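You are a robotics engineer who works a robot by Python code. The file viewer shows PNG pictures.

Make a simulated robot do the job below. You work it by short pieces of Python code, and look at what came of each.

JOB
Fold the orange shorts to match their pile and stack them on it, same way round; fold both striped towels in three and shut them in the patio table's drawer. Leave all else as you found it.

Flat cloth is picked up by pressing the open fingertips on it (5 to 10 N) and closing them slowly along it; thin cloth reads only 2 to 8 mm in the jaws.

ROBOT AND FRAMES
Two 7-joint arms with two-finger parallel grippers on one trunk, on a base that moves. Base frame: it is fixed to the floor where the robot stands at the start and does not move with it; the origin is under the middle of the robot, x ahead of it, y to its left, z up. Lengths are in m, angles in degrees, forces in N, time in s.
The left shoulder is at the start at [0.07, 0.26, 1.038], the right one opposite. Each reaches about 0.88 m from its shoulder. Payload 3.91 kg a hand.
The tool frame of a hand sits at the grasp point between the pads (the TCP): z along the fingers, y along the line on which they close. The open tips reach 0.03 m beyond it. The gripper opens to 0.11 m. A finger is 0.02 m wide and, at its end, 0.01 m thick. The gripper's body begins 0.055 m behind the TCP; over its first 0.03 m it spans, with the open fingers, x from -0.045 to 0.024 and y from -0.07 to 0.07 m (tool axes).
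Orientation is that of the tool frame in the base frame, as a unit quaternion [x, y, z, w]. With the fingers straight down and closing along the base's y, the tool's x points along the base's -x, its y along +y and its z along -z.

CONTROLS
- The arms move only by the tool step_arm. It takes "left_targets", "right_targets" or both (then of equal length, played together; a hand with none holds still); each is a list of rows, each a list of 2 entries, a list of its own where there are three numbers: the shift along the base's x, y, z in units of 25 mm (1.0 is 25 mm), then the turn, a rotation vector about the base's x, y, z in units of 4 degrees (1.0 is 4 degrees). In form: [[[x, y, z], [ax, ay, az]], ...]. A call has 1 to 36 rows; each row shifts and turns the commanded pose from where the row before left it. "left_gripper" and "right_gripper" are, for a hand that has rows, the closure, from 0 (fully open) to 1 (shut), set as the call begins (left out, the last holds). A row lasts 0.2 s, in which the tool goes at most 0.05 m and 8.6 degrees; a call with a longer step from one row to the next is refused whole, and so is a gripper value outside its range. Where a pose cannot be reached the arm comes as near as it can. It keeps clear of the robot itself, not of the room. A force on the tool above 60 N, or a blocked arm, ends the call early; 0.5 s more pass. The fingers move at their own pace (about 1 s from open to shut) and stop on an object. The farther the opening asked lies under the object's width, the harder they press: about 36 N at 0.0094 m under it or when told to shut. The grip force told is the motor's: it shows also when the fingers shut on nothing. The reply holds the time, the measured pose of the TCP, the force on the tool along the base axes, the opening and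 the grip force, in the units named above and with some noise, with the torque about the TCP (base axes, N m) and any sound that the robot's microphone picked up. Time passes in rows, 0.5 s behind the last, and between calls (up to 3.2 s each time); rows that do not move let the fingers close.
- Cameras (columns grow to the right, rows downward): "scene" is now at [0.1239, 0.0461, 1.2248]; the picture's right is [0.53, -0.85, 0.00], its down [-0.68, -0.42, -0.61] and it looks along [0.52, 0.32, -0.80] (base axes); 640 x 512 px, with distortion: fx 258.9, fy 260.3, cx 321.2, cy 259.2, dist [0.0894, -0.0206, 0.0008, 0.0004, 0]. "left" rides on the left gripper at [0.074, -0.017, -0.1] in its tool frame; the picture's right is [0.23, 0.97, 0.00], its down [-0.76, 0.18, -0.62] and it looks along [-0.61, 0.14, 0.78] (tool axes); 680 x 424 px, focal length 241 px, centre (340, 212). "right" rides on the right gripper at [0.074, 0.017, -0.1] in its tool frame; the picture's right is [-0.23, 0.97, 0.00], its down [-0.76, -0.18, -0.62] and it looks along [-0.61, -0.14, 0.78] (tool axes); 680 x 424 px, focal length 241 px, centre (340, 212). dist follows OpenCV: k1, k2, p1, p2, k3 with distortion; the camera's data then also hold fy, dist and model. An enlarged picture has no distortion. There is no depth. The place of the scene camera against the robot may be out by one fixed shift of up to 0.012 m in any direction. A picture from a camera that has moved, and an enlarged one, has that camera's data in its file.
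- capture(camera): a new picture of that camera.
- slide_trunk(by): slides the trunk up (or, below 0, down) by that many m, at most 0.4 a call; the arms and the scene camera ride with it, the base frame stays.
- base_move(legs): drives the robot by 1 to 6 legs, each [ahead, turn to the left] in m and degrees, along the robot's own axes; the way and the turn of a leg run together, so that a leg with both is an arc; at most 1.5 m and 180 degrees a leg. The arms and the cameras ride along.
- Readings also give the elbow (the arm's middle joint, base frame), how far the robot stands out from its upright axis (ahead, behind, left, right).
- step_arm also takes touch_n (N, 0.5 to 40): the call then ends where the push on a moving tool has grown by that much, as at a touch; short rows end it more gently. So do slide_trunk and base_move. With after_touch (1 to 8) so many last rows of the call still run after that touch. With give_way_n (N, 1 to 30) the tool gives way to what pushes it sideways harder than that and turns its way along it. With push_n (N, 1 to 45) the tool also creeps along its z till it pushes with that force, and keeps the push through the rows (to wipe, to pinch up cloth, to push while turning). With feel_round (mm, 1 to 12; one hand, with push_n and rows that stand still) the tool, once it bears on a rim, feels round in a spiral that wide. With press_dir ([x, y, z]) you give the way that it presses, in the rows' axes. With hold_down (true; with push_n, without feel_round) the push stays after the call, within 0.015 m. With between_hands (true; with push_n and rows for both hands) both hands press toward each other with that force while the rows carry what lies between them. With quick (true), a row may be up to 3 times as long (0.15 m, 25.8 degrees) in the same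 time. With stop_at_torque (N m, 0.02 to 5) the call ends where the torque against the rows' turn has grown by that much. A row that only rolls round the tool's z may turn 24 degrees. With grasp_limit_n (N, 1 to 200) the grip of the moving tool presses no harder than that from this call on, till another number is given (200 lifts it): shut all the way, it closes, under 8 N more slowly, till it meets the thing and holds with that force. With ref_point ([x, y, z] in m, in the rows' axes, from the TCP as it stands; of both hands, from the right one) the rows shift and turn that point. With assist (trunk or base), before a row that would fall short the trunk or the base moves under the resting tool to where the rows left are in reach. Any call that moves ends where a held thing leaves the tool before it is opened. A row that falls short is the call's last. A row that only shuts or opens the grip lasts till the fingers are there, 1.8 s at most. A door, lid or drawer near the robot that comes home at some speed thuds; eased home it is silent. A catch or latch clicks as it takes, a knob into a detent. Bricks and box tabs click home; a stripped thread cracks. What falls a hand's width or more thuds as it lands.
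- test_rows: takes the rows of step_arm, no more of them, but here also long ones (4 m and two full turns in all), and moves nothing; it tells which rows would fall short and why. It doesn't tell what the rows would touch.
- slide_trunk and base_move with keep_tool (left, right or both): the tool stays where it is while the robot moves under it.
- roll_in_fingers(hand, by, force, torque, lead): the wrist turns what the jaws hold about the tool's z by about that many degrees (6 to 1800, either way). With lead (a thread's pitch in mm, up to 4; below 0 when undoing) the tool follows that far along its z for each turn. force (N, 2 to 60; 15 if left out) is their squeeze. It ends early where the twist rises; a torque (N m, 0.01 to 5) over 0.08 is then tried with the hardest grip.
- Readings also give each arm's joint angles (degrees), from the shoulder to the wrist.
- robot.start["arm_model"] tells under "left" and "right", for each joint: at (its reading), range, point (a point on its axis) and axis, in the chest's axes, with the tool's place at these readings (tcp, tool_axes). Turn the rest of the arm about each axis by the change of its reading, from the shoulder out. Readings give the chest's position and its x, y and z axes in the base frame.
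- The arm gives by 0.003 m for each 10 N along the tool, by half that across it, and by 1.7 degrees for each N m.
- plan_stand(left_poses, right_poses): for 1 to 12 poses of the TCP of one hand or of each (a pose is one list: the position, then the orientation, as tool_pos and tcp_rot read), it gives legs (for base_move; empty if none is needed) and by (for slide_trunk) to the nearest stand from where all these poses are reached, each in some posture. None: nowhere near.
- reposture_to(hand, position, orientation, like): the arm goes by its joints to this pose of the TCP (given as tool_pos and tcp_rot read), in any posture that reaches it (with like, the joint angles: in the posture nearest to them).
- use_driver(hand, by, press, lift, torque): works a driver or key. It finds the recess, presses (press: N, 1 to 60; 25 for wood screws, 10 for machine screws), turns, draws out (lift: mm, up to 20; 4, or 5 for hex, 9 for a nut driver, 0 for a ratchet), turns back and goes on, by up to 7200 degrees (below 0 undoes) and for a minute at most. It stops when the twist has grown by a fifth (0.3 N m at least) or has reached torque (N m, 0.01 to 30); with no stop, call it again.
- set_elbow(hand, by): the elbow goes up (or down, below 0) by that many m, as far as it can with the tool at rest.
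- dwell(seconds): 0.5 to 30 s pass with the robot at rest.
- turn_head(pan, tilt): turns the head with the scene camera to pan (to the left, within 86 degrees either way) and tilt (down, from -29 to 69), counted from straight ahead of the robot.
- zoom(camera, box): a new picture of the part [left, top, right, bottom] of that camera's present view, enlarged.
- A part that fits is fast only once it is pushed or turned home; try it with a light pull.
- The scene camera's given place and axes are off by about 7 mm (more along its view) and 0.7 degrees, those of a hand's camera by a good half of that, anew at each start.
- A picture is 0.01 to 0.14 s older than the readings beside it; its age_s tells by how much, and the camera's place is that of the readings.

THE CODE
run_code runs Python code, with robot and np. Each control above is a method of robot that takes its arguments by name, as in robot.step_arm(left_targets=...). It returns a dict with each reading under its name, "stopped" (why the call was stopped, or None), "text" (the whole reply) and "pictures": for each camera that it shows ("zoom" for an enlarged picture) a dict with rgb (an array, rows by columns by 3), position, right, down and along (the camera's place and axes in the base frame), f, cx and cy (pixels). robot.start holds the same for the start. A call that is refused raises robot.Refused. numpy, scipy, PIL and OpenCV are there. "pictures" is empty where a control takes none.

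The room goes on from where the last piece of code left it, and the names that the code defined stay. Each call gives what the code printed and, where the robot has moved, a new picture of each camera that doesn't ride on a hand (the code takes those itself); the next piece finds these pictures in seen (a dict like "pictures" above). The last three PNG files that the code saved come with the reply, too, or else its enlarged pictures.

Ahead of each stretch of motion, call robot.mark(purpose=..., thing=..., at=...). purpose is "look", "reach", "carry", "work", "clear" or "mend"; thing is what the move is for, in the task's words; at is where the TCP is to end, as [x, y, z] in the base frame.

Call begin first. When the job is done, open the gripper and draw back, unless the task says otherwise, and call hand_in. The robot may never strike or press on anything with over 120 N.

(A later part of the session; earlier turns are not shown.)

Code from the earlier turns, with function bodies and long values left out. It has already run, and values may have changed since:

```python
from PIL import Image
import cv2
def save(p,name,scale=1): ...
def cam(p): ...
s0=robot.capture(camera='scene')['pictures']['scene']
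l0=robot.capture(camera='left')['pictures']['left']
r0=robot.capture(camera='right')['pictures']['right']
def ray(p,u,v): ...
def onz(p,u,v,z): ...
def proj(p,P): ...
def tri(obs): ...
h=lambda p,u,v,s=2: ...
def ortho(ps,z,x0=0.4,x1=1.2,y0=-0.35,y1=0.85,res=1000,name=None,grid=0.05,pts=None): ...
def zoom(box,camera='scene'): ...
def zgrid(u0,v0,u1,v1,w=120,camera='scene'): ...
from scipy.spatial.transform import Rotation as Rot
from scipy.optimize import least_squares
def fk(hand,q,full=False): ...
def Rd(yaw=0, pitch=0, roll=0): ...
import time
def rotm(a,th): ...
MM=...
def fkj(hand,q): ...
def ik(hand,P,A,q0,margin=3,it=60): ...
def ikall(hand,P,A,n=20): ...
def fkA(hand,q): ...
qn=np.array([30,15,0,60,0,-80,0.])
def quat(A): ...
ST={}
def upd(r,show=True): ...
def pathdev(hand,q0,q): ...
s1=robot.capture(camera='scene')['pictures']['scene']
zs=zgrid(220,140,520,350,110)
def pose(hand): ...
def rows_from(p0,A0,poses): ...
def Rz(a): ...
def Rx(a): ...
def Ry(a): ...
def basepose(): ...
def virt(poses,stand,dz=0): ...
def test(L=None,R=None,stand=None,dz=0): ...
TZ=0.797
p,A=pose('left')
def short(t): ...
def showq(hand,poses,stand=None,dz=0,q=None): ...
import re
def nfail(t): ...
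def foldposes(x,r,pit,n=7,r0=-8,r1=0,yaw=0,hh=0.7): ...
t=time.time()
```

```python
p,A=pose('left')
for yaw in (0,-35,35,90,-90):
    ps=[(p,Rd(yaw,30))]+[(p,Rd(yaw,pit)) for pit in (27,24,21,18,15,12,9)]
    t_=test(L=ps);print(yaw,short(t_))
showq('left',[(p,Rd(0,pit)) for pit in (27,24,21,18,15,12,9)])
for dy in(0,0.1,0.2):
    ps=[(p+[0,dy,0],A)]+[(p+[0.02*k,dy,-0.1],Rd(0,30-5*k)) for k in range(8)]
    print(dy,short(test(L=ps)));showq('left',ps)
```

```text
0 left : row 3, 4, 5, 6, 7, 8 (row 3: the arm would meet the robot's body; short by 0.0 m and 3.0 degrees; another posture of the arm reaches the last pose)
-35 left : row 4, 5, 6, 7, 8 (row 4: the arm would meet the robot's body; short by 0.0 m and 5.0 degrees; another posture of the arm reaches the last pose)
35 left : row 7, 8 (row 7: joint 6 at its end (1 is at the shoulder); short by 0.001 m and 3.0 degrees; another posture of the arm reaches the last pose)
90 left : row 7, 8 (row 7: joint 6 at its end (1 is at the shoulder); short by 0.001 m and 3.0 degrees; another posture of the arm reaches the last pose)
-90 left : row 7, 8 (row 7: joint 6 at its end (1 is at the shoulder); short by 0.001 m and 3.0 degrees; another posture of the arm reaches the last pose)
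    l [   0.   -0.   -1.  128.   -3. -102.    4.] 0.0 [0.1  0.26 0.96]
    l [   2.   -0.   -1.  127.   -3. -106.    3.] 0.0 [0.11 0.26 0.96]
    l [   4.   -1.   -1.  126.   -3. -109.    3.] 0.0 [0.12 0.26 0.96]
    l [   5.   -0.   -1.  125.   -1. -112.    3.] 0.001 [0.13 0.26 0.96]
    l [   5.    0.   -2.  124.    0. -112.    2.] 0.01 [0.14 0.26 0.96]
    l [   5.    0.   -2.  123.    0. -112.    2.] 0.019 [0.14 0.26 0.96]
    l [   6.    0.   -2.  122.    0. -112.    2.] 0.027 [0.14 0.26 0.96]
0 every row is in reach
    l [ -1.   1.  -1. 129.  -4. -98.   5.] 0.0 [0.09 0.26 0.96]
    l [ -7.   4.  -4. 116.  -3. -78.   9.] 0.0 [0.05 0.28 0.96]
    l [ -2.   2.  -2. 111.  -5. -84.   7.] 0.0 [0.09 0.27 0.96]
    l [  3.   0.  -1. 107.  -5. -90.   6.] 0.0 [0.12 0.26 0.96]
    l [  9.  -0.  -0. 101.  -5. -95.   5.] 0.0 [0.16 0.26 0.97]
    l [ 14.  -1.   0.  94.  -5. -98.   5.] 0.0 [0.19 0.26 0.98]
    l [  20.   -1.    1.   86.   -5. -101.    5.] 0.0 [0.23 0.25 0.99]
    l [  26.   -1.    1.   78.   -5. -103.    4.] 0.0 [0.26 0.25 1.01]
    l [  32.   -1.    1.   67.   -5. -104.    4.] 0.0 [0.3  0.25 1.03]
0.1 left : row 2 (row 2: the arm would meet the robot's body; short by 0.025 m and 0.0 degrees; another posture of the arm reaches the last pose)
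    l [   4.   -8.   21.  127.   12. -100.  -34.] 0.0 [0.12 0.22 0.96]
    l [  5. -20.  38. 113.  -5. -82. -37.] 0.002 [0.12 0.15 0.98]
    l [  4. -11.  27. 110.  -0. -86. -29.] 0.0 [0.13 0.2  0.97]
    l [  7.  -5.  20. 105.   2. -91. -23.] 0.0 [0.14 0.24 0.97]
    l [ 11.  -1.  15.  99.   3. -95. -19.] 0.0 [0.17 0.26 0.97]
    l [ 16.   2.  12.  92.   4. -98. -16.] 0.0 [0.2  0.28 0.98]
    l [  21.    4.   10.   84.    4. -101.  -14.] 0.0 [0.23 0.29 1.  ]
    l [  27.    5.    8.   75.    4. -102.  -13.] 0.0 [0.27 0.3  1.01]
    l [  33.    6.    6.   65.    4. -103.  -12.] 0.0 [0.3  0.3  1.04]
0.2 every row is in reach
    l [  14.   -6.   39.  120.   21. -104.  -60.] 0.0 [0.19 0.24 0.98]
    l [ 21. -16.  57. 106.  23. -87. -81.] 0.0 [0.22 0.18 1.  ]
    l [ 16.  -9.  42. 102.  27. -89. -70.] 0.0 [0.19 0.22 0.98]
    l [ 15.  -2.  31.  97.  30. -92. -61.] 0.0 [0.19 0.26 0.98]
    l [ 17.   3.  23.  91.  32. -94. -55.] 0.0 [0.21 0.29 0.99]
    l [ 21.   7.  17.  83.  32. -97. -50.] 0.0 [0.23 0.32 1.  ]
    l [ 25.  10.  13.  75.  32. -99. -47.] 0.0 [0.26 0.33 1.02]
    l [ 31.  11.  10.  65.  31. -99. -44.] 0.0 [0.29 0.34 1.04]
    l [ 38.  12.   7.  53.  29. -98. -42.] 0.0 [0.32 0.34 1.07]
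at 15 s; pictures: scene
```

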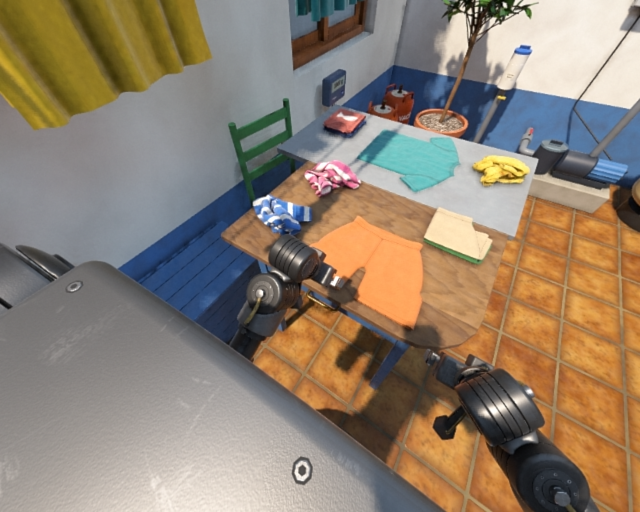

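```python
def ikp(hand,P,A,q0,j2=25,it=80):
    # IK with joint 2 pulled to j2
    m=MM[hand];lo=m['rg'][:,0]+2;hi=m['rg'][:,1]-2;q=np.clip(q0,lo,hi).astype(float)
    for k in range(it):
        p,a,J,_=fkj(hand,q);e=np.r_[P-p,0.2*cv2.Rodrigues(A@a.T)[0].ravel()]
        J2=np.vstack([J,0.03*np.eye(7)[1]]);e2=np.r_[e,0.03*np.radians(j2-q[1])]
        dq=np.degrees(np.linalg.solve(J2.T@J2+2e-5*np.eye(7),J2.T@e2));dq*=min(1,10/(np.abs(dq).max()+1e-9));q=np.clip(q+dq,lo,hi)
        if np.abs(dq).max()<0.02:break
    return q,np.linalg.norm(e)
def showp(hand,poses,stand,cz,j2=25,q=None):
    q=qn.copy() if q is None else q
    for p,A in poses:
        P=Rz(-stand[2])@(p-[stand[0],stand[1],cz]);q,e=ikp(hand,P,Rz(-stand[2])@A,q,j2);pts=fkj(hand,q)[3]+[0,0,cz]
        print('   ',hand[0],q.round(0),round(e,3),'el',pts[3].round(2),'wr',pts[5].round(2))
for stand in [(0.22,0.0,30),(0.23,0.04,30)]:
  for cz in (1.38,):
    print(stand,cz)
    for j2 in (10,25):
        showp('left',foldposes(0.555,0.2,10,r1=-10),stand,cz,j2)
        print()
    showp('right',foldposes(0.79,0.135,20,r0=0,r1=0),stand,cz,15)
```

```text
(0.22, 0.0, 30) 1.38
    l [  25.    6.  -39.   78.   82. -113.  -97.] 0.084 el [0.25 0.28 1.05] wr [0.5  0.2  1.07]
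    l [ 10. -11.   3.  86.  19. -91. -50.] 0.001 el [0.16 0.19 1.02] wr [0.47 0.22 1.01]
    l [  23.    9.  -44.   90.   82. -113.  -77.] 0.046 el [0.24 0.29 1.04] wr [0.47 0.19 1.09]
    l [  23.   10.  -53.  108.   71. -113.  -42.] 0.032 el [0.23 0.3  1.04] wr [0.42 0.14 1.14]
    l [  36.    7.  -81.  111.   82. -113.  -24.] 0.052 el [0.29 0.28 1.07] wr [0.37 0.05 1.16]
    l [  27.   -4.  -81.  105.   71. -113.  -13.] 0.009 el [0.24 0.2  1.05] wr [ 0.32 -0.03  1.15]
    l [  8. -12. -64.  96.  28. -97.   9.] 0.001 el [0.13 0.15 1.02] wr [ 0.29 -0.1   1.1 ]
    l [  8. -12. -55.  82. -32. -82.  59.] 0.002 el [0.14 0.15 1.02] wr [ 0.27 -0.12  1.03]

    l [ 36.  25. -45.  85. -82. -42.  94.] 0.008 el [0.3  0.4  1.11] wr [0.47 0.22 1.06]
    l [ 35.  25. -51.  77. -70. -40.  83.] 0.0 el [0.29 0.4  1.1 ] wr [0.47 0.22 1.01]
    l [ 40.  25. -51.  91. -82. -39. 105.] 0.025 el [0.31 0.4  1.12] wr [0.46 0.19 1.09]
    l [ 65.  24. -89. 107. -73. -27. 137.] 0.0 el [0.39 0.39 1.23] wr [0.42 0.14 1.14]
    l [ 63.  11. -85. 110. -82. -31. 154.] 0.006 el [0.41 0.3  1.21] wr [0.37 0.05 1.16]
    l [ 58.  -2. -87. 103. -82. -37. 161.] 0.009 el [0.39 0.21 1.18] wr [ 0.33 -0.03  1.14]
    l [ 43. -10. -81.  87. -82. -51. 148.] 0.019 el [0.32 0.16 1.11] wr [ 0.29 -0.09  1.09]
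    l [ 35. -11. -82.  76. -68. -57. 124.] 0.016 el [0.28 0.16 1.08] wr [ 0.27 -0.11  1.03]

    r [ 48. -16. -44.  30. -10. -69.  83.] 0.008 el [ 0.35 -0.14  1.16] wr [0.59 0.03 1.05]
    r [ 47. -16. -40.  21.  -6. -63.  80.] 0.04 el [ 0.35 -0.14  1.16] wr [0.59 0.01 1.01]
    r [ 50. -11. -50.  33. -32. -68. 105.] 0.009 el [ 0.36 -0.16  1.16] wr [0.58 0.02 1.06]
    r [ 56.  -3. -61.  47. -69. -62. 146.] 0.001 el [ 0.39 -0.21  1.18] wr [ 0.56 -0.02  1.09]
    r [ 64.   8. -82.  68. -81. -45. 170.] 0.019 el [ 0.41 -0.28  1.22] wr [ 0.53 -0.08  1.11]
    r [ 51.  15. -60.  78. -82. -61. 170.] 0.055 el [ 0.37 -0.33  1.16] wr [ 0.51 -0.12  1.1 ]
    r [ 33.  15. -33.  81. -82. -78. 156.] 0.069 el [ 0.3  -0.34  1.09] wr [ 0.49 -0.17  1.07]
    r [ 17.  15. -25.  88. -41. -83.  95.] 0.0 el [ 0.2  -0.35  1.04] wr [ 0.46 -0.19  1.02]
(0.23, 0.04, 30) 1.38
    l [  22.    7.  -46.   86.   82. -113.  -85.] 0.072 el [0.23 0.28 1.04] wr [0.46 0.17 1.07]
    l [  6. -11.  -7.  89.  35. -91. -57.] 0.002 el [0.14 0.19 1.01] wr [0.44 0.19 1.01]
    l [  21.    9.  -50.   96.   82. -113.  -67.] 0.034 el [0.22 0.3  1.04] wr [0.44 0.16 1.09]
    l [  23.   10.  -61.  111.   72. -113.  -34.] 0.027 el [0.23 0.3  1.04] wr [0.39 0.11 1.14]
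    l [  34.    4.  -84.  112.   79. -113.  -15.] 0.04 el [0.28 0.26 1.07] wr [0.34 0.02 1.16]
    l [  22.   -7.  -80.  105.   59. -111.   -2.] 0.001 el [0.21 0.18 1.04] wr [ 0.29 -0.06  1.15]
    l [  6. -14. -67.  94.  17. -96.  22.] 0.001 el [0.12 0.14 1.02] wr [ 0.26 -0.13  1.1 ]
    l [  8. -14. -63.  80. -23. -82.  58.] 0.002 el [0.14 0.14 1.03] wr [ 0.24 -0.15  1.03]

    l [  29.    9.  -58.   81.   82. -113.  -91.] 0.137 el [0.27 0.29 1.06] wr [0.48 0.15 1.07]
    l [  7. -10.  -8.  89.  38. -92. -58.] 0.003 el [0.14 0.19 1.01] wr [0.44 0.19 1.01]
    l [  31.   12.  -67.   91.   82. -113.  -74.] 0.122 el [0.28 0.31 1.07] wr [0.45 0.13 1.09]
    l [  36.   13.  -80.  108.   82. -113.  -39.] 0.077 el [0.3  0.31 1.08] wr [0.39 0.08 1.15]
    l [  31.    5.  -80.  113.   72. -113.  -14.] 0.047 el [0.27 0.26 1.06] wr [0.34 0.02 1.16]
    l [  23.   -7.  -82.  105.   62. -112.   -4.] 0.003 el [0.22 0.19 1.04] wr [ 0.29 -0.06  1.14]
    l [  6. -13. -66.  95.  13. -96.  24.] 0.003 el [0.12 0.14 1.02] wr [ 0.26 -0.12  1.1 ]
    l [  8. -14. -63.  80. -24. -82.  59.] 0.003 el [0.14 0.14 1.03] wr [ 0.24 -0.15  1.03]

    r [ 46.  -7. -49.  44. -36. -72. 109.] 0.002 el [ 0.35 -0.19  1.14] wr [0.56 0.01 1.05]
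    r [ 44. -10. -49.  34. -19. -66.  94.] 0.009 el [ 0.34 -0.17  1.13] wr [0.56 0.   1.01]
    r [ 46.  -5. -50.  48. -45. -72. 118.] 0.001 el [ 0.36 -0.21  1.14] wr [ 0.56 -0.01  1.05]
    r [ 61.   3. -79.  60. -78. -49. 169.] 0.001 el [ 0.41 -0.25  1.2 ] wr [ 0.53 -0.05  1.09]
    r [ 61.  13. -80.  78. -82. -48. 170.] 0.037 el [ 0.4  -0.32  1.2 ] wr [ 0.5  -0.1   1.11]
    r [ 41.  15. -39.  84. -82. -71. 170.] 0.131 el [ 0.33 -0.34  1.12] wr [ 0.51 -0.15  1.12]
    r [ 28.  14. -19.  85. -82. -82. 165.] 0.15 el [ 0.27 -0.34  1.07] wr [ 0.49 -0.21  1.09]
    r [  7.  15. -21.  96. -11. -85.  63.] 0.0 el [ 0.15 -0.35  1.02] wr [ 0.43 -0.22  1.02]
at 15 s; pictures: none, as the robot has not moved
```

```python
def comfy(hand,tip,A,stand,cz,q0,w=(1,1,1),j2=12,off=0.03,wp=1.0):
    # tip position hard, orientation soft (weights about the wanted tool's x,y,z), posture soft. world pose out
    Rb=Rz(stand[2]);c=np.array([stand[0],stand[1],cz]);P=Rb.T@(np.asarray(tip)-c);Ad=Rb.T@A;m=MM[hand]
    def f(q):
        p,a,J,pts=fkj(hand,q);rv=np.degrees(cv2.Rodrigues(Ad.T@a)[0].ravel())
        return np.r_[3000*(p+off*a[:,2]-P),rv*np.array(w),wp*0.4*(q[1]-j2),2*min(0,q[1]+4),wp*0.12*q[4],3*min(0,q[5]+99),2*min(0,q[3]-25),0.03*(q-q0)]
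    lo=m['rg'][:,0]+4;hi=m['rg'][:,1]-4
    q=least_squares(f,np.clip(q0,lo+.1,hi-.1),bounds=(lo,hi),x_scale=10,max_nfev=60).x
    p,a,J,pts=fkj(hand,q);Aw=Rb@a
    return q,np.asarray(tip)-off*Aw[:,2],Aw,np.linalg.norm(p+off*a[:,2]-P)
def desc(A):
    z=A[:,2];y=A[:,1];return f'lean x{np.degrees(np.arcsin(z[0])):4.0f} y{np.degrees(np.arcsin(z[1])):4.0f} yaw{np.degrees(np.arctan2(-y[0],y[1])):5.0f} ytilt{np.degrees(np.arcsin(y[2])):4.0f}'
def foldplan(hand,x,r,stand,cz,pit,n=7,r1=15,hh=0.7,verbose=True,yc=0.196):
    q=qn.copy();out=[]
    for s in np.linspace(0,1,n):
        th=np.pi*s;tip=np.array([x,yc+r*np.cos(th),TZ+hh*r*np.sin(th)+0.02*s])
        q,p,A,e=comfy(hand,tip,Rd(0,pit,r1*s),stand,cz,q,w=(5 if s==0 else 0.7,0.3,2 if s==0 else 1))
        if verbose: print('  ',hand[0],q.round(0),round(e,3),desc(A))
        out.append((p,A))
    return [(out[0][0]+[0,0,0.04],out[0][1])]+out
for stand,cz in [((0.22,0.0,30),1.36),((0.23,0.04,30),1.38),((0.23,0.04,35),1.36),((0.22,0.0,40),1.36)]:
    print(stand,cz)
    L=foldplan('left',0.555,0.2,stand,cz,10);R=foldplan('right',0.79,0.135,stand,cz,15)
    print(short(test(L,R,stand,cz-1.3376)))
```

```text
(0.22, 0.0, 30) 1.36
   l [ 11.  -3. -12.  89.   8. -96. -26.] 0.0 lean x   4 y   0 yaw   -0 ytilt   0
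   l [  7.   4. -25. 108.  16. -99. -20.] 0.0 lean x  14 y   6 yaw    1 ytilt   6
   l [  7.   9. -39. 122.  10. -99.   1.] 0.0 lean x  24 y   6 yaw    0 ytilt   6
   l [ 17.  12. -62. 125.   0. -99.  32.] 0.0 lean x  30 y   4 yaw   -1 ytilt   5
   l [ 29.   5. -86. 117.   1. -99.  55.] 0.0 lean x  32 y   3 yaw   -3 ytilt   5
   l [ 27.  -5. -92. 102.  -1. -97.  61.] 0.0 lean x  29 y   4 yaw   -3 ytilt   6
   l [ 25.  -6. -96.  90.   3. -83.  61.] 0.0 lean x  28 y   0 yaw   -5 ytilt   3
   r [ 47. -15. -67.  27.  -8. -59.  96.] 0.003 lean x  33 y   3 yaw    4 ytilt   1
   r [ 43.  -4. -55.  55. -18. -72. 100.] 0.0 lean x  28 y   7 yaw    2 ytilt   7
   r [ 35.   0. -46.  75.  -8. -86.  82.] 0.0 lean x  27 y   6 yaw    1 ytilt   6
   r [ 26.   6. -38.  91.   1. -92.  68.] 0.0 lean x  25 y   7 yaw    0 ytilt   8
   r [ 16.   8. -27. 101.   2. -92.  57.] 0.0 lean x  23 y   9 yaw   -0 ytilt   9
   r [  8.   9. -18. 103.  -1. -84.  53.] 0.0 lean x  24 y  10 yaw   -0 ytilt  12
   r [  4.  10. -14.  99.  -8. -74.  58.] 0.0 lean x  24 y  13 yaw   -0 ytilt  14
left : row 1 (row 1: the arm would meet the robot's body; short by 0.078 m and 22.0 degrees; another posture of the arm reaches the last pose)
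(0.23, 0.04, 30) 1.38
   l [  6.  -3. -15.  91.   2. -92. -18.] 0.0 lean x   6 y   0 yaw   -0 ytilt   0
   l [  6.   5. -31. 107.  13. -99. -11.] 0.0 lean x  11 y   5 yaw    0 ytilt   5
   l [  8.  10. -46. 120.   6. -99.  11.] 0.0 lean x  22 y   5 yaw    0 ytilt   5
   l [ 21.  11. -73. 122.   1. -99.  42.] 0.0 lean x  29 y   3 yaw   -1 ytilt   5
   l [ 28.   0. -90. 112.   0. -99.  59.] 0.0 lean x  30 y   2 yaw   -3 ytilt   4
   l [ 26.  -6. -95.  99.  -0. -89.  64.] 0.0 lean x  29 y  -2 yaw   -5 ytilt   1
   l [ 22.  -7. -98.  86.   9. -74.  56.] 0.0 lean x  29 y  -6 yaw   -8 ytilt  -3
   r [ 44.  -9. -66.  38. -13. -65. 101.] 0.001 lean x  30 y   1 yaw    1 ytilt   1
   r [ 37.  -2. -51.  62. -14. -77.  91.] 0.0 lean x  25 y   5 yaw    1 ytilt   5
   r [ 29.   4. -44.  81.  -5. -87.  77.] 0.0 lean x  25 y   5 yaw    0 ytilt   6
   r [ 20.   8. -34.  96.   1. -92.  63.] 0.0 lean x  23 y   7 yaw   -0 ytilt   7
   r [ 10.   9. -22. 104.   2. -90.  53.] 0.0 lean x  22 y   8 yaw   -0 ytilt   9
   r [  2.  10. -13. 106.  -3. -81.  51.] 0.0 lean x  24 y  10 yaw   -0 ytilt  11
   r [ -2.  10.  -9. 100. -11. -70.  56.] 0.0 lean x  24 y  13 yaw   -0 ytilt  14
every row is in reach
(0.23, 0.04, 35) 1.36
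   l [  9.  -4. -21.  90.   9. -94. -22.] 0.0 lean x   6 y   0 yaw   -0 ytilt   0
   l [  9.   3. -36. 107.  15. -99. -13.] 0.0 lean x  14 y   5 yaw    1 ytilt   5
   l [ 12.   8. -52. 120.   9. -99.   9.] 0.0 lean x  24 y   5 yaw    0 ytilt   6
   l [ 24.   8. -76. 122.   3. -99.  39.] 0.0 lean x  31 y   4 yaw   -1 ytilt   5
   l [ 29.  -2. -91. 113.  -0. -99.  56.] 0.0 lean x  32 y   2 yaw   -3 ytilt   4
   l [ 26.  -7. -96. 101.   0. -86.  59.] 0.0 lean x  32 y  -5 yaw   -7 ytilt  -2
   l [ 21.  -8. -99.  88.  13. -71.  47.] 0.0 lean x  32 y  -9 yaw   -9 ytilt  -4
   r [ 38.  -3. -46.  52. -10. -76.  87.] 0.0 lean x  22 y   0 yaw    0 ytilt   0
   r [ 33.   2. -44.  72.  -7. -85.  83.] 0.0 lean x  24 y   3 yaw    0 ytilt   4
   r [ 26.   6. -37.  89.   1. -94.  70.] 0.0 lean x  23 y   5 yaw    0 ytilt   5
   r [ 17.   9. -26. 102.   5. -98.  58.] 0.0 lean x  21 y   7 yaw   -0 ytilt   7
   r [  7.  10. -15. 111.   5. -95.  48.] 0.0 lean x  21 y   9 yaw   -0 ytilt   9
   r [ -2.  10.  -7. 113.   2. -85.  46.] 0.0 lean x  24 y  10 yaw   -1 ytilt  11
   r [ -6.  10.  -3. 108.  -9. -73.  54.] 0.0 lean x  25 y  12 yaw   -1 ytilt  14
left : row 1 (row 1: the arm would meet the robot's body; short by 0.057 m and 14.0 degrees; the last pose is in reach with the trunk moved by -0.7 m)
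(0.22, 0.0, 40) 1.36
   l [ 16.  10. -25.  87. -50. -62.  37.] 0.0 lean x  25 y   0 yaw    0 ytilt   0
   l [ 14.  -1. -33.  98.  11. -99. -17.] 0.0 lean x  12 y   6 yaw    1 ytilt   6
   l [ 15.   4. -49. 113.  14. -99.  -4.] 0.0 lean x  23 y   7 yaw    1 ytilt   7
   l [ 22.   5. -70. 117.   8. -99.  23.] 0.0 lean x  29 y   6 yaw   -0 ytilt   7
   l [ 27.  -3. -86. 110.   2. -99.  44.] 0.0 lean x  30 y   6 yaw   -1 ytilt   7
   l [ 27.  -6. -96. 101.   1. -85.  54.] 0.0 lean x  33 y  -2 yaw   -6 ytilt   1
   l [ 22.  -7. -99.  88.  14. -70.  42.] 0.0 lean x  34 y  -5 yaw   -8 ytilt  -1
   r [ 41.  -3. -42.  44. -11. -73.  88.] 0.0 lean x  21 y   0 yaw    0 ytilt   0
   r [ 35.   2. -39.  67.  -9. -84.  84.] 0.0 lean x  24 y   3 yaw    0 ytilt   4
   r [ 28.   6. -33.  85.  -0. -93.  71.] 0.0 lean x  23 y   5 yaw    0 ytilt   5
   r [ 19.   9. -24. 100.   4. -98.  60.] 0.0 lean x  20 y   7 yaw   -0 ytilt   7
   r [  8.  10. -13. 109.   5. -96.  51.] 0.0 lean x  20 y   9 yaw   -0 ytilt   9
   r [ -1.  10.  -6. 111.   2. -86.  49.] 0.0 lean x  23 y  10 yaw   -0 ytilt  11
   r [ -5.  10.  -2. 106.  -7. -74.  56.] 0.0 lean x  24 y  12 yaw   -0 ytilt  14
left : row 1, 2, 3 (row 1: the arm would meet the robot's body; short by 0.067 m and 14.0 degrees; the last pose is in reach with the trunk moved by -0.05 m)
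at 15 s; pictures: scene
```

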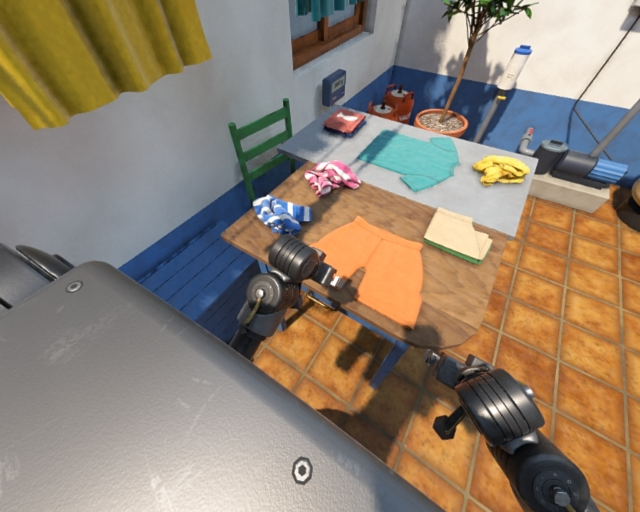

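```python
zb1=zoom([243,182,323,246]);zk1=zoom([292,146,372,210]);save(zb1,'z1.png',2);save(zk1,'z2.png',2)
zs1=zs
stand=(0.223,0.066,33);cz=1.375
L=foldplan('left',0.555,0.2,stand,cz,10);R=foldplan('right',0.80,0.13,stand,cz,15)
print(short(test(L,R,stand,cz-1.3376)))
```

```text
l [  5.  -4. -19.  91.  -4. -88. -10.] 0.0 lean x  10 y   0 yaw    0 ytilt   0
   l [  8.   4. -38. 106.  11. -97.  -6.] 0.0 lean x  14 y   5 yaw    1 ytilt   5
   l [ 13.   8. -55. 117.   8. -99.  15.] 0.0 lean x  23 y   5 yaw    0 ytilt   5
   l [ 25.   6. -79. 118.   3. -99.  43.] 0.0 lean x  30 y   4 yaw   -1 ytilt   5
   l [ 28.  -5. -91. 108.  -1. -98.  58.] 0.0 lean x  31 y   2 yaw   -3 ytilt   4
   l [ 25.  -7. -96.  97.   4. -80.  57.] 0.0 lean x  32 y  -9 yaw   -9 ytilt  -5
   l [ 17.  -8. -99.  83.  20. -62.  41.] 0.0 lean x  35 y -12 yaw  -12 ytilt  -7
   r [ 37.  -2. -46.  51. -11. -73.  85.] 0.0 lean x  22 y   0 yaw    0 ytilt   0
   r [ 32.   3. -42.  70.  -9. -82.  81.] 0.0 lean x  24 y   3 yaw    0 ytilt   3
   r [ 25.   7. -34.  87.  -2. -90.  68.] 0.0 lean x  23 y   5 yaw   -0 ytilt   5
   r [ 16.   9. -24. 100.   2. -93.  55.] 0.0 lean x  21 y   6 yaw   -0 ytilt   7
   r [  6.   9. -13. 107.   3. -90.  46.] 0.0 lean x  22 y   8 yaw   -0 ytilt   9
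   r [ -2.   9.  -5. 108.  -4. -80.  47.] 0.0 lean x  25 y  10 yaw   -1 ytilt  11
   r [ -5.  11.  -1. 103. -13. -69.  55.] 0.0 lean x  26 y  12 yaw   -1 ytilt  14
left : row 8 (row 8: the arm would meet the robot's body; short by 0.011 m and 1.0 degrees; the last pose is in reach with the trunk moved by -0.05 m)
at 15 s; pictures: scene, z1.png, z2.png
```

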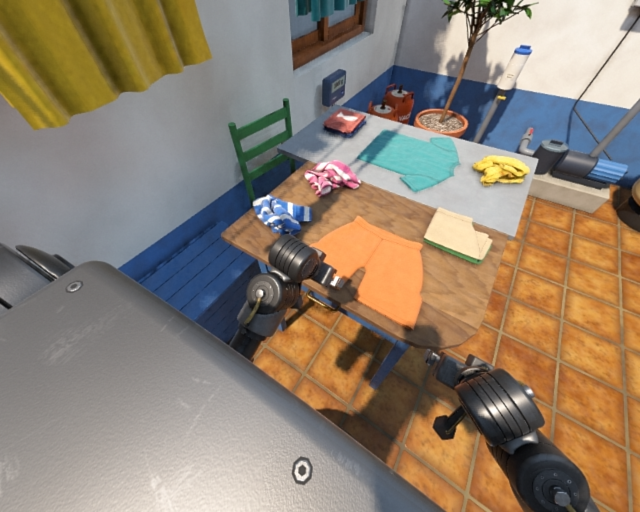

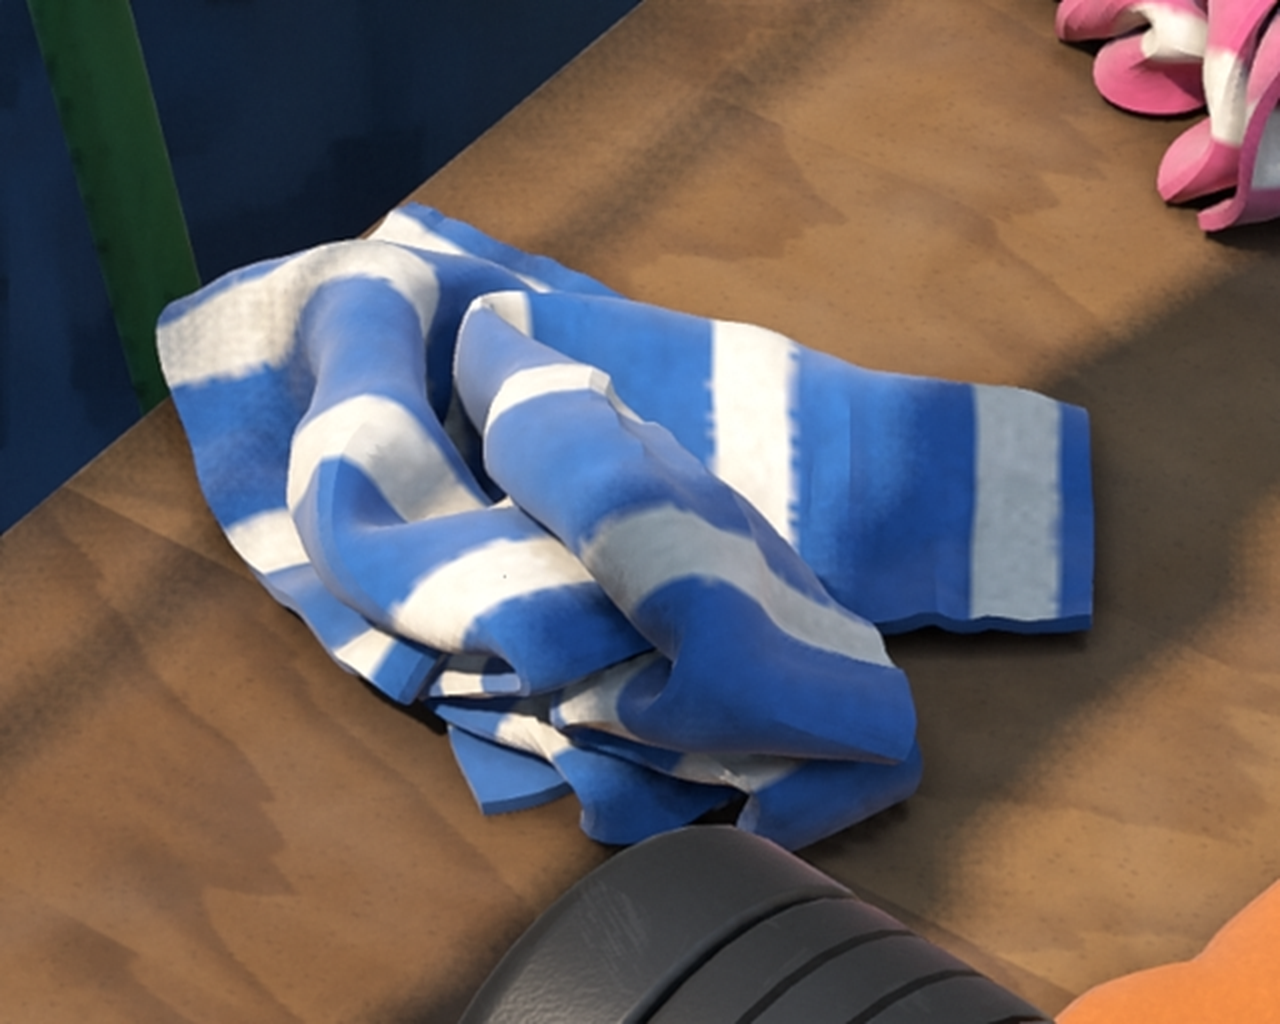

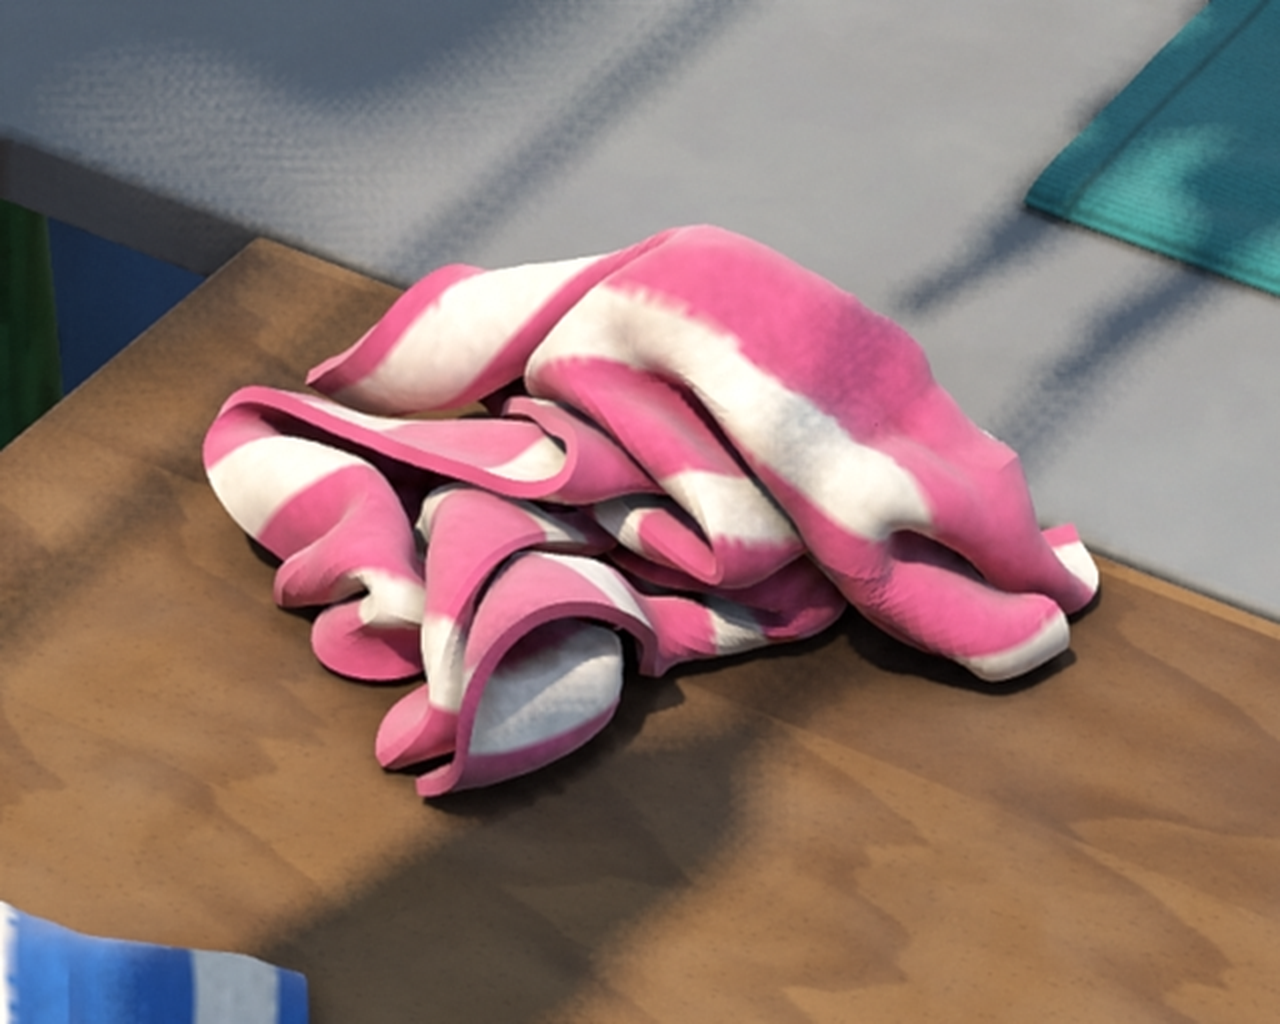

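```python
robot.mark(purpose='reach',thing='orange shorts',at=[0.48,0.49,1.0])
upd(robot.slide_trunk(by=0.04),False)
r=upd(robot.base_move(legs=[[0.08,0],[0.152,31]]));print(r['robot x, y, heading'],basepose())
r=upd(robot.turn_head(pan=-10,tilt=55),False)
s2=robot.capture(camera='scene')['pictures']['scene'];print(cam(s2))
l2=robot.capture(camera='left')['pictures']['left'];r2=robot.capture(camera='right')['pictures']['right']
save(l2,'l.png',1.5);save(r2,'r.png',1.5)
zs2=zgrid(120,90,520,400,130)
ortho([s2]+zs2,0.797,name='o.png');
```

```text
t=19.2 stop=None
 L [0.4824, 0.4853, 0.9999] F=[-1.3, 0.0, 1.1] op=0.11 gf=0.0 q=[-1, 1, -2, 129, -3, -98, 5]
 R [0.6293, 0.1418, 0.9901] F=[0.0, 0.0, -0.2] op=0.11 gf=0.0 q=[13, 21, -51, 130, -2, -103, 57]
[0.2261, 0.0394, 31.0] (array([0.2247, 0.0394, 1.3775]), np.float64(30.912657507191742))
{'position': array([0.346 , 0.0957, 1.561 ]), 'right': array([ 0.3576, -0.9339,  0.    ]), 'down': array([-0.7655, -0.2931, -0.5728]), 'along': array([ 0.5349,  0.2048, -0.8197]), 'f': 258.9, 'cx': 321.2, 'cy': 259.2, 'fy': 260.3, 'dist': array([ 0.0894, -0.0206,  0.0008,  0.0004,  0.    ]), 'model': 'radial', 'age_s': 0.02}
at 21 s; pictures: scene, l.png, r.png, o.png
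```

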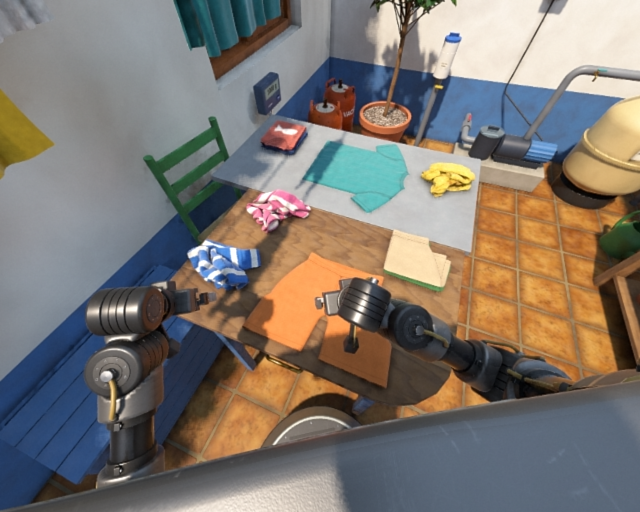

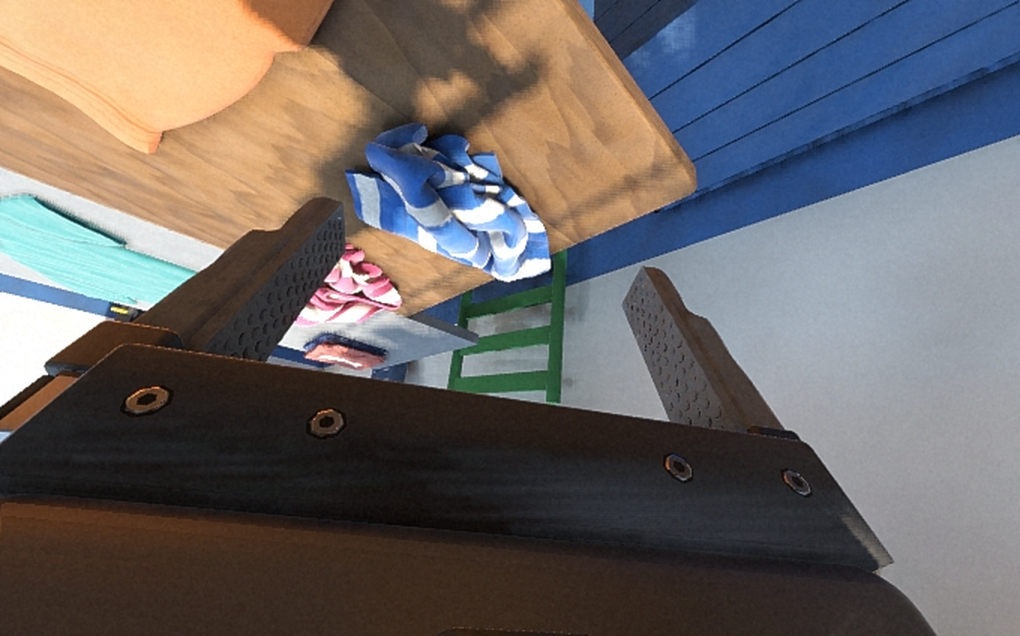

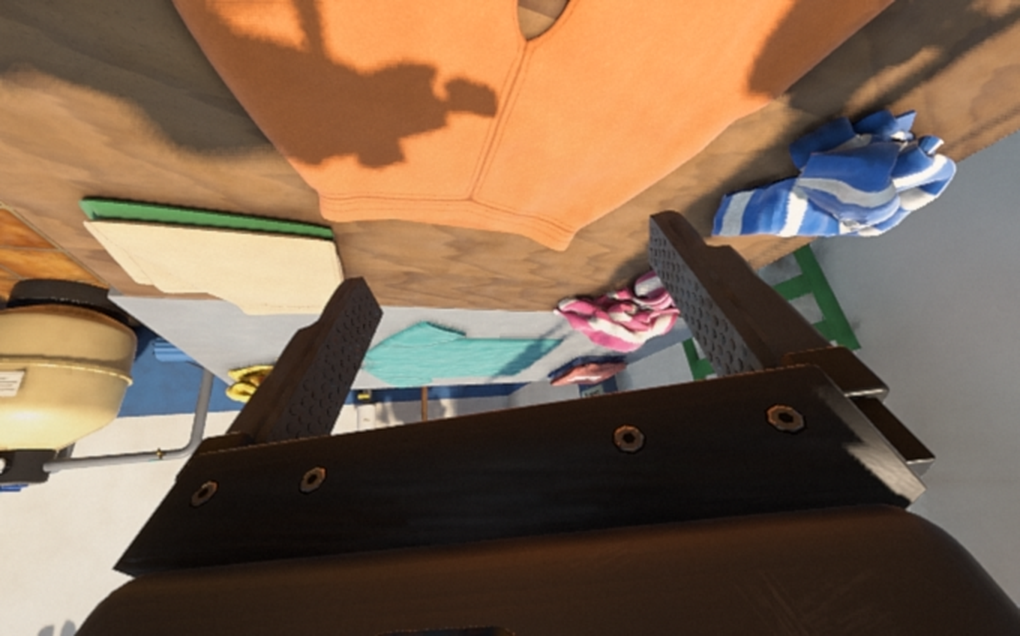

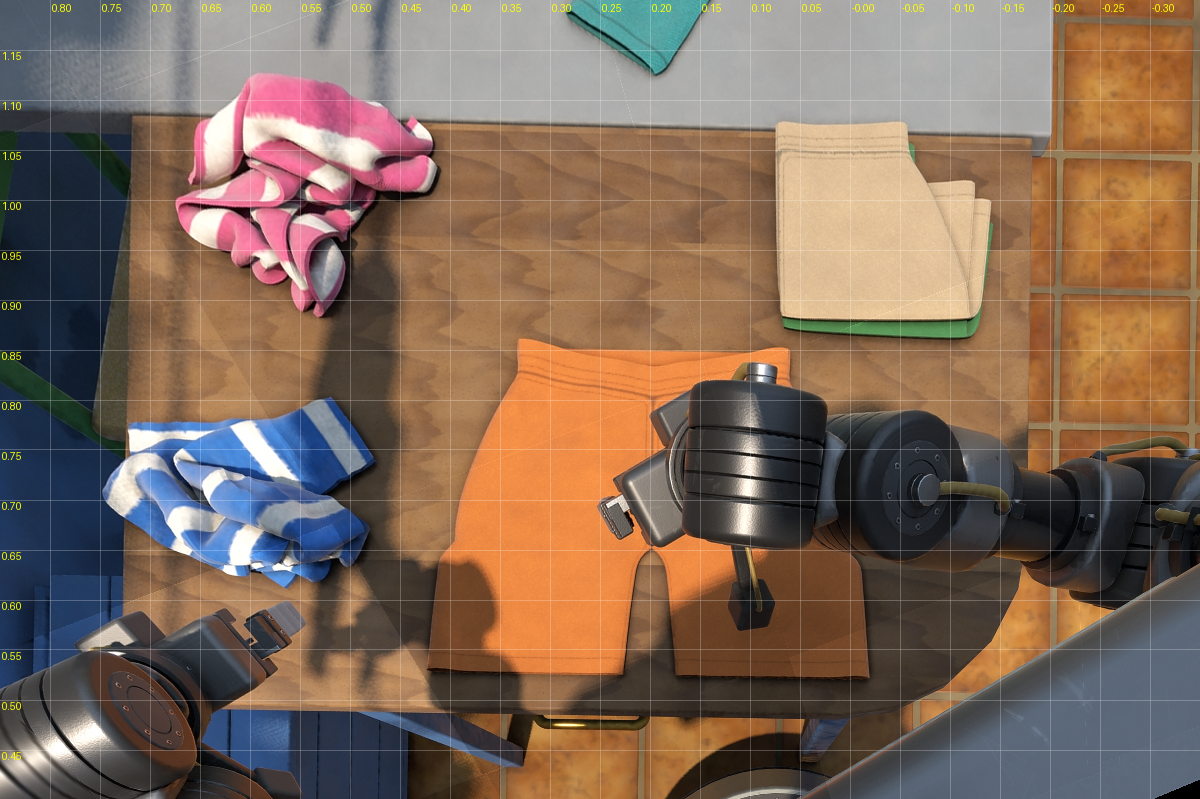

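```python
views={'s0':([s0],'scene'),'s1':([s1]+zs1,'scene'),'s2':([s2]+zs2,'scene'),'l0':([l0],'left'),'r0':([r0],'right'),'l2':([l2],'left'),'r2':([r2],'right')}
O={k:ortho(v[0],0.797,grid=0) for k,v in views.items()}
ortho([l0],0.797,name='a.png');ortho([r2],0.797,name='b.png');ortho([r0],0.797,name='c.png');ortho([l2],0.797,name='d.png')
a,b,c,d=[Image.open(n) for n in('a.png','b.png','c.png','d.png')]
im=Image.new('RGB',(1200,800));im.paste(a.crop((0,400,1200,800)),(0,0));im.paste(c.crop((0,400,1200,800)),(0,400));im.save('e.png')
b.save('f.png');d.save('g.png')
```

```text
at 21 s; pictures: e.png, f.png, g.png
```

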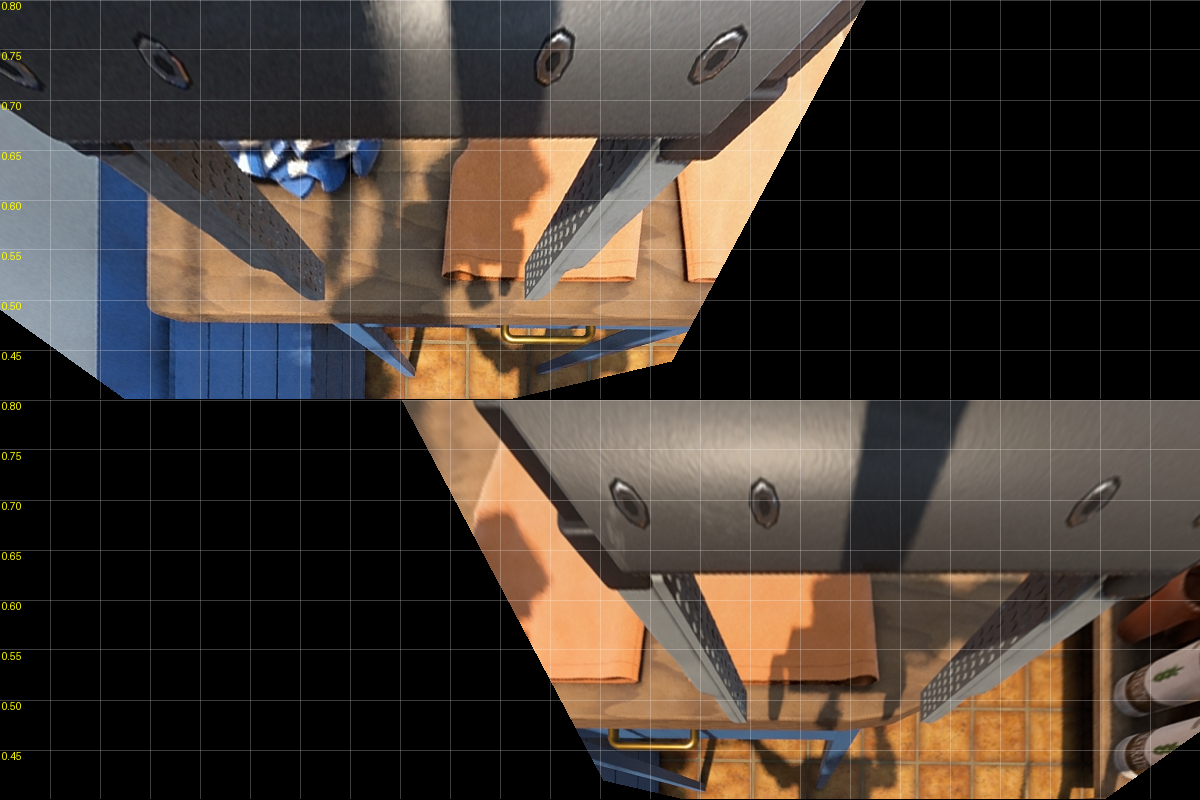

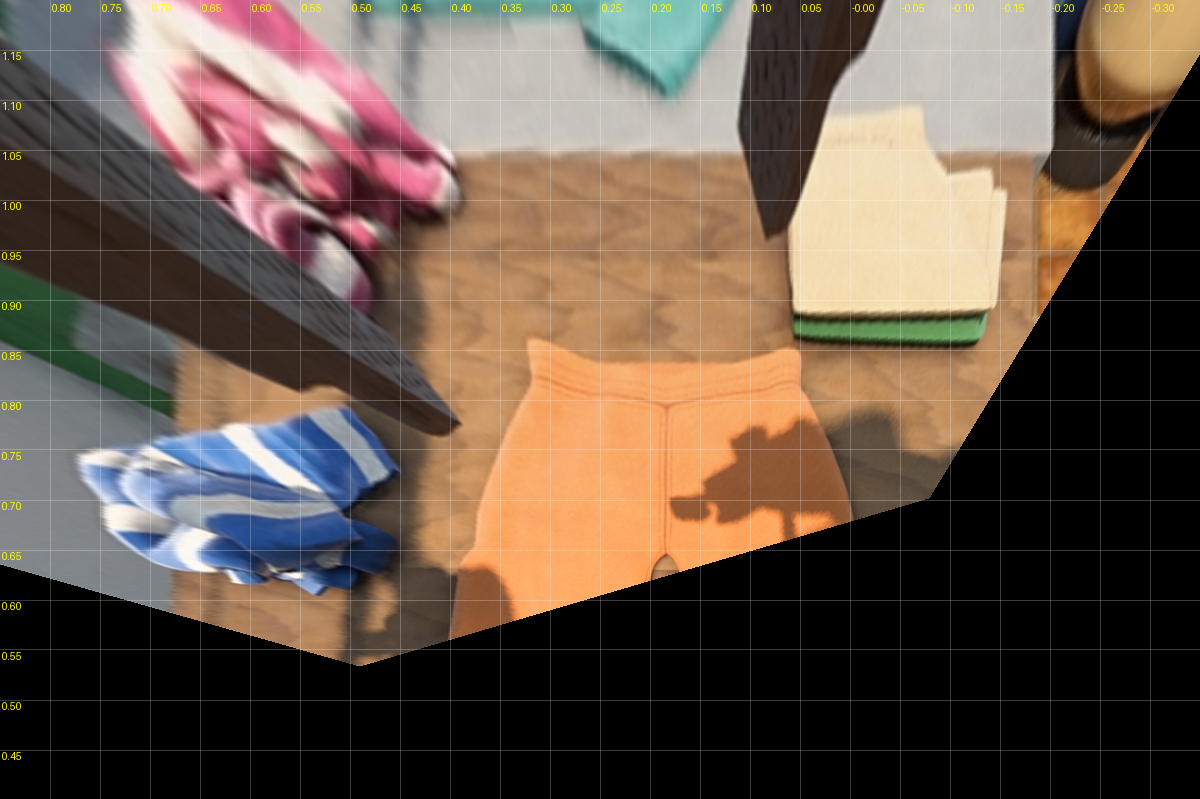

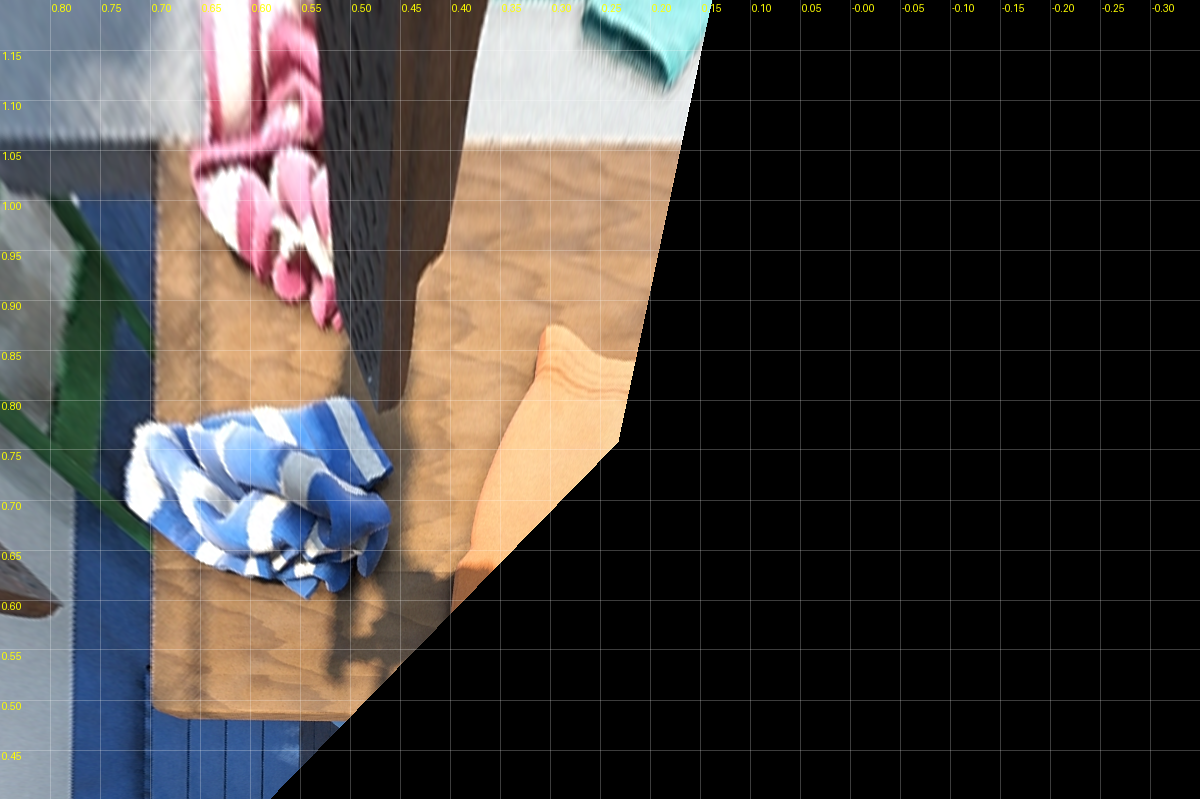

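```python
obs={
's0':dict(A=(433,664),B=(631,683),C=(682,684),D=(873,689),E=(659,560),F=(660,407),WL=(523,331),FR=(1031,167),b1=(384,470),b2=(334,396),FL=(151,137),b3=(299,596),T=(664,98),PN=(977,354)),
's1':dict(C=(678,680),D=(871,684),E=(654,554),F=(656,404),WL=(521,339),FR=(1033,149),b1=(377,468),b2=(334,401),FL=(139,124),b3=(290,592),T=(660,85),P1=(779,123),P2=(906,124),P3=(975,184),P4=(783,318),PN=(976,346)),
's2':dict(A=(428,668),B=(623,674),C=(676,675),D=(869,679),E=(651,549),WL=(518,339),FR=(1031,137),b1=(374,463),b2=(331,398),FL=(132,115),F=(653,400),b3=(287,587),T=(657,74),P1=(777,122),P2=(905,123),P3=(974,181),P4=(781,317),PN=(974,338)),
'l0':dict(A=(442,674),B=(635,682),C=(688,681),b3=(303,598)),
'r0':dict(B=(640,682),D=(878,684)),
'r2':dict(E=(666,553),F=(667,407),WL=(529,338),b1=(400,471),b2=(349,407),b3=(321,595),FR=(1036,156),T=(671,97),P2=(920,104),P3=(992,169),P4=(794,314),PN=(980,347)),
'l2':dict(WL=(546,325),b1=(392,470),b2=(346,397),b3=(307,598),FL=(159,141),T=(669,92))}
names=sorted({n for o in obs.values() for n in o})
CAL={'scene':np.zeros(6),'left':np.zeros(6),'right':np.zeros(6)}
def fix(p,c):
    M=np.stack([p['right'],p['down'],p['along']],1);q=dict(p)
    M2=M@Rot.from_rotvec(np.radians(c[3:])).as_matrix()
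    q['position']=np.asarray(p['position'])+M@c[:3];q['right'],q['down'],q['along']=M2.T;return q
OB=[]
for k,o in obs.items():
    p=views[k][0][0]
    for n,(c,r) in o.items(): OB.append((p,views[k][1],n,proj(p,[1.2-r/1000,0.85-c/1000,0.797])[0]))
def unpack(x): return {'scene':x[0:6],'left':x[6:12],'right':x[12:18]},dict(zip(names,x[19:].reshape(-1,3))),x[18]
def f(x):
    C,Pn,tz=unpack(x);r=[]
    for p,cn,n,uv in OB: r+=list((proj(fix(p,C[cn]),Pn[n])[0]-uv)/(0.5 if cn=='scene' else 1.0))
    r+=list(C['scene']/np.array([.007,.007,.009,.6,.6,.6]))
    for cn in('left','right'): r+=list(C[cn]/np.array([.003,.003,.003,.35,.35,.35]))
    r+=[(Pn['FR'][2]-tz)/.001,(Pn['FL'][2]-tz)/.001,(Pn['B'][2]-tz-.004)/.003,(Pn['C'][2]-tz-.004)/.003,(Pn['E'][2]-tz-.004)/.003]
    return np.array(r)
x0=np.r_[np.zeros(18),0.797,np.array([[*(lambda c:(1.2-c[1]/1000,0.85-c[0]/1000))([o[n] for o in obs.values() if n in o][0]),0.797] for n in names]).ravel()]
s=least_squares(f,x0,x_scale='jac',loss='soft_l1');C,Pn,tz=unpack(s.x)
print(np.sqrt((s.fun**2).mean()),tz)
for k in C: print(k,C[k])
for n in names: print(n,Pn[n])
print(np.sqrt(np.diag(np.linalg.inv(s.jac.T@s.jac)))[:19])
```

```text
0.5853012849709573 0.7841479534779543
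scene [ 0.0023  0.0011 -0.003  -0.0643  0.3206 -0.6625]
left [ 0.0004  0.0024  0.0071 -0.0314  0.6451 -0.0128]
right [ 0.0001  0.0013  0.0022 -0.3876  0.337   0.0455]
A [0.5309 0.4119 0.7965]
B [0.5269 0.2177 0.7891]
C [0.5272 0.165  0.789 ]
D [ 0.5259 -0.031   0.7876]
E [0.656  0.1906 0.7875]
F [0.8031 0.1884 0.7942]
FL [1.0908 0.7178 0.784 ]
FR [ 1.0823 -0.1956  0.7842]
P1 [1.0707 0.066  0.81  ]
P2 [ 1.0714 -0.0595  0.8111]
P3 [ 1.0182 -0.1299  0.8068]
P4 [0.8808 0.0608 0.8055]
PN [ 0.8733 -0.1366  0.7889]
T [1.1379 0.1881 0.787 ]
WL [0.8559 0.3198 0.8067]
b1 [0.7392 0.4688 0.7904]
b2 [0.7994 0.5104 0.7983]
b3 [0.6122 0.5563 0.7875]
[0.0024 0.0024 0.0023 0.1358 0.1421 0.0962 0.0023 0.0022 0.0024 0.2522
 0.293  0.1843 0.002  0.0023 0.0019 0.3114 0.2326 0.1466 0.0031]
at 21 s; pictures: none, as the robot has not moved
```

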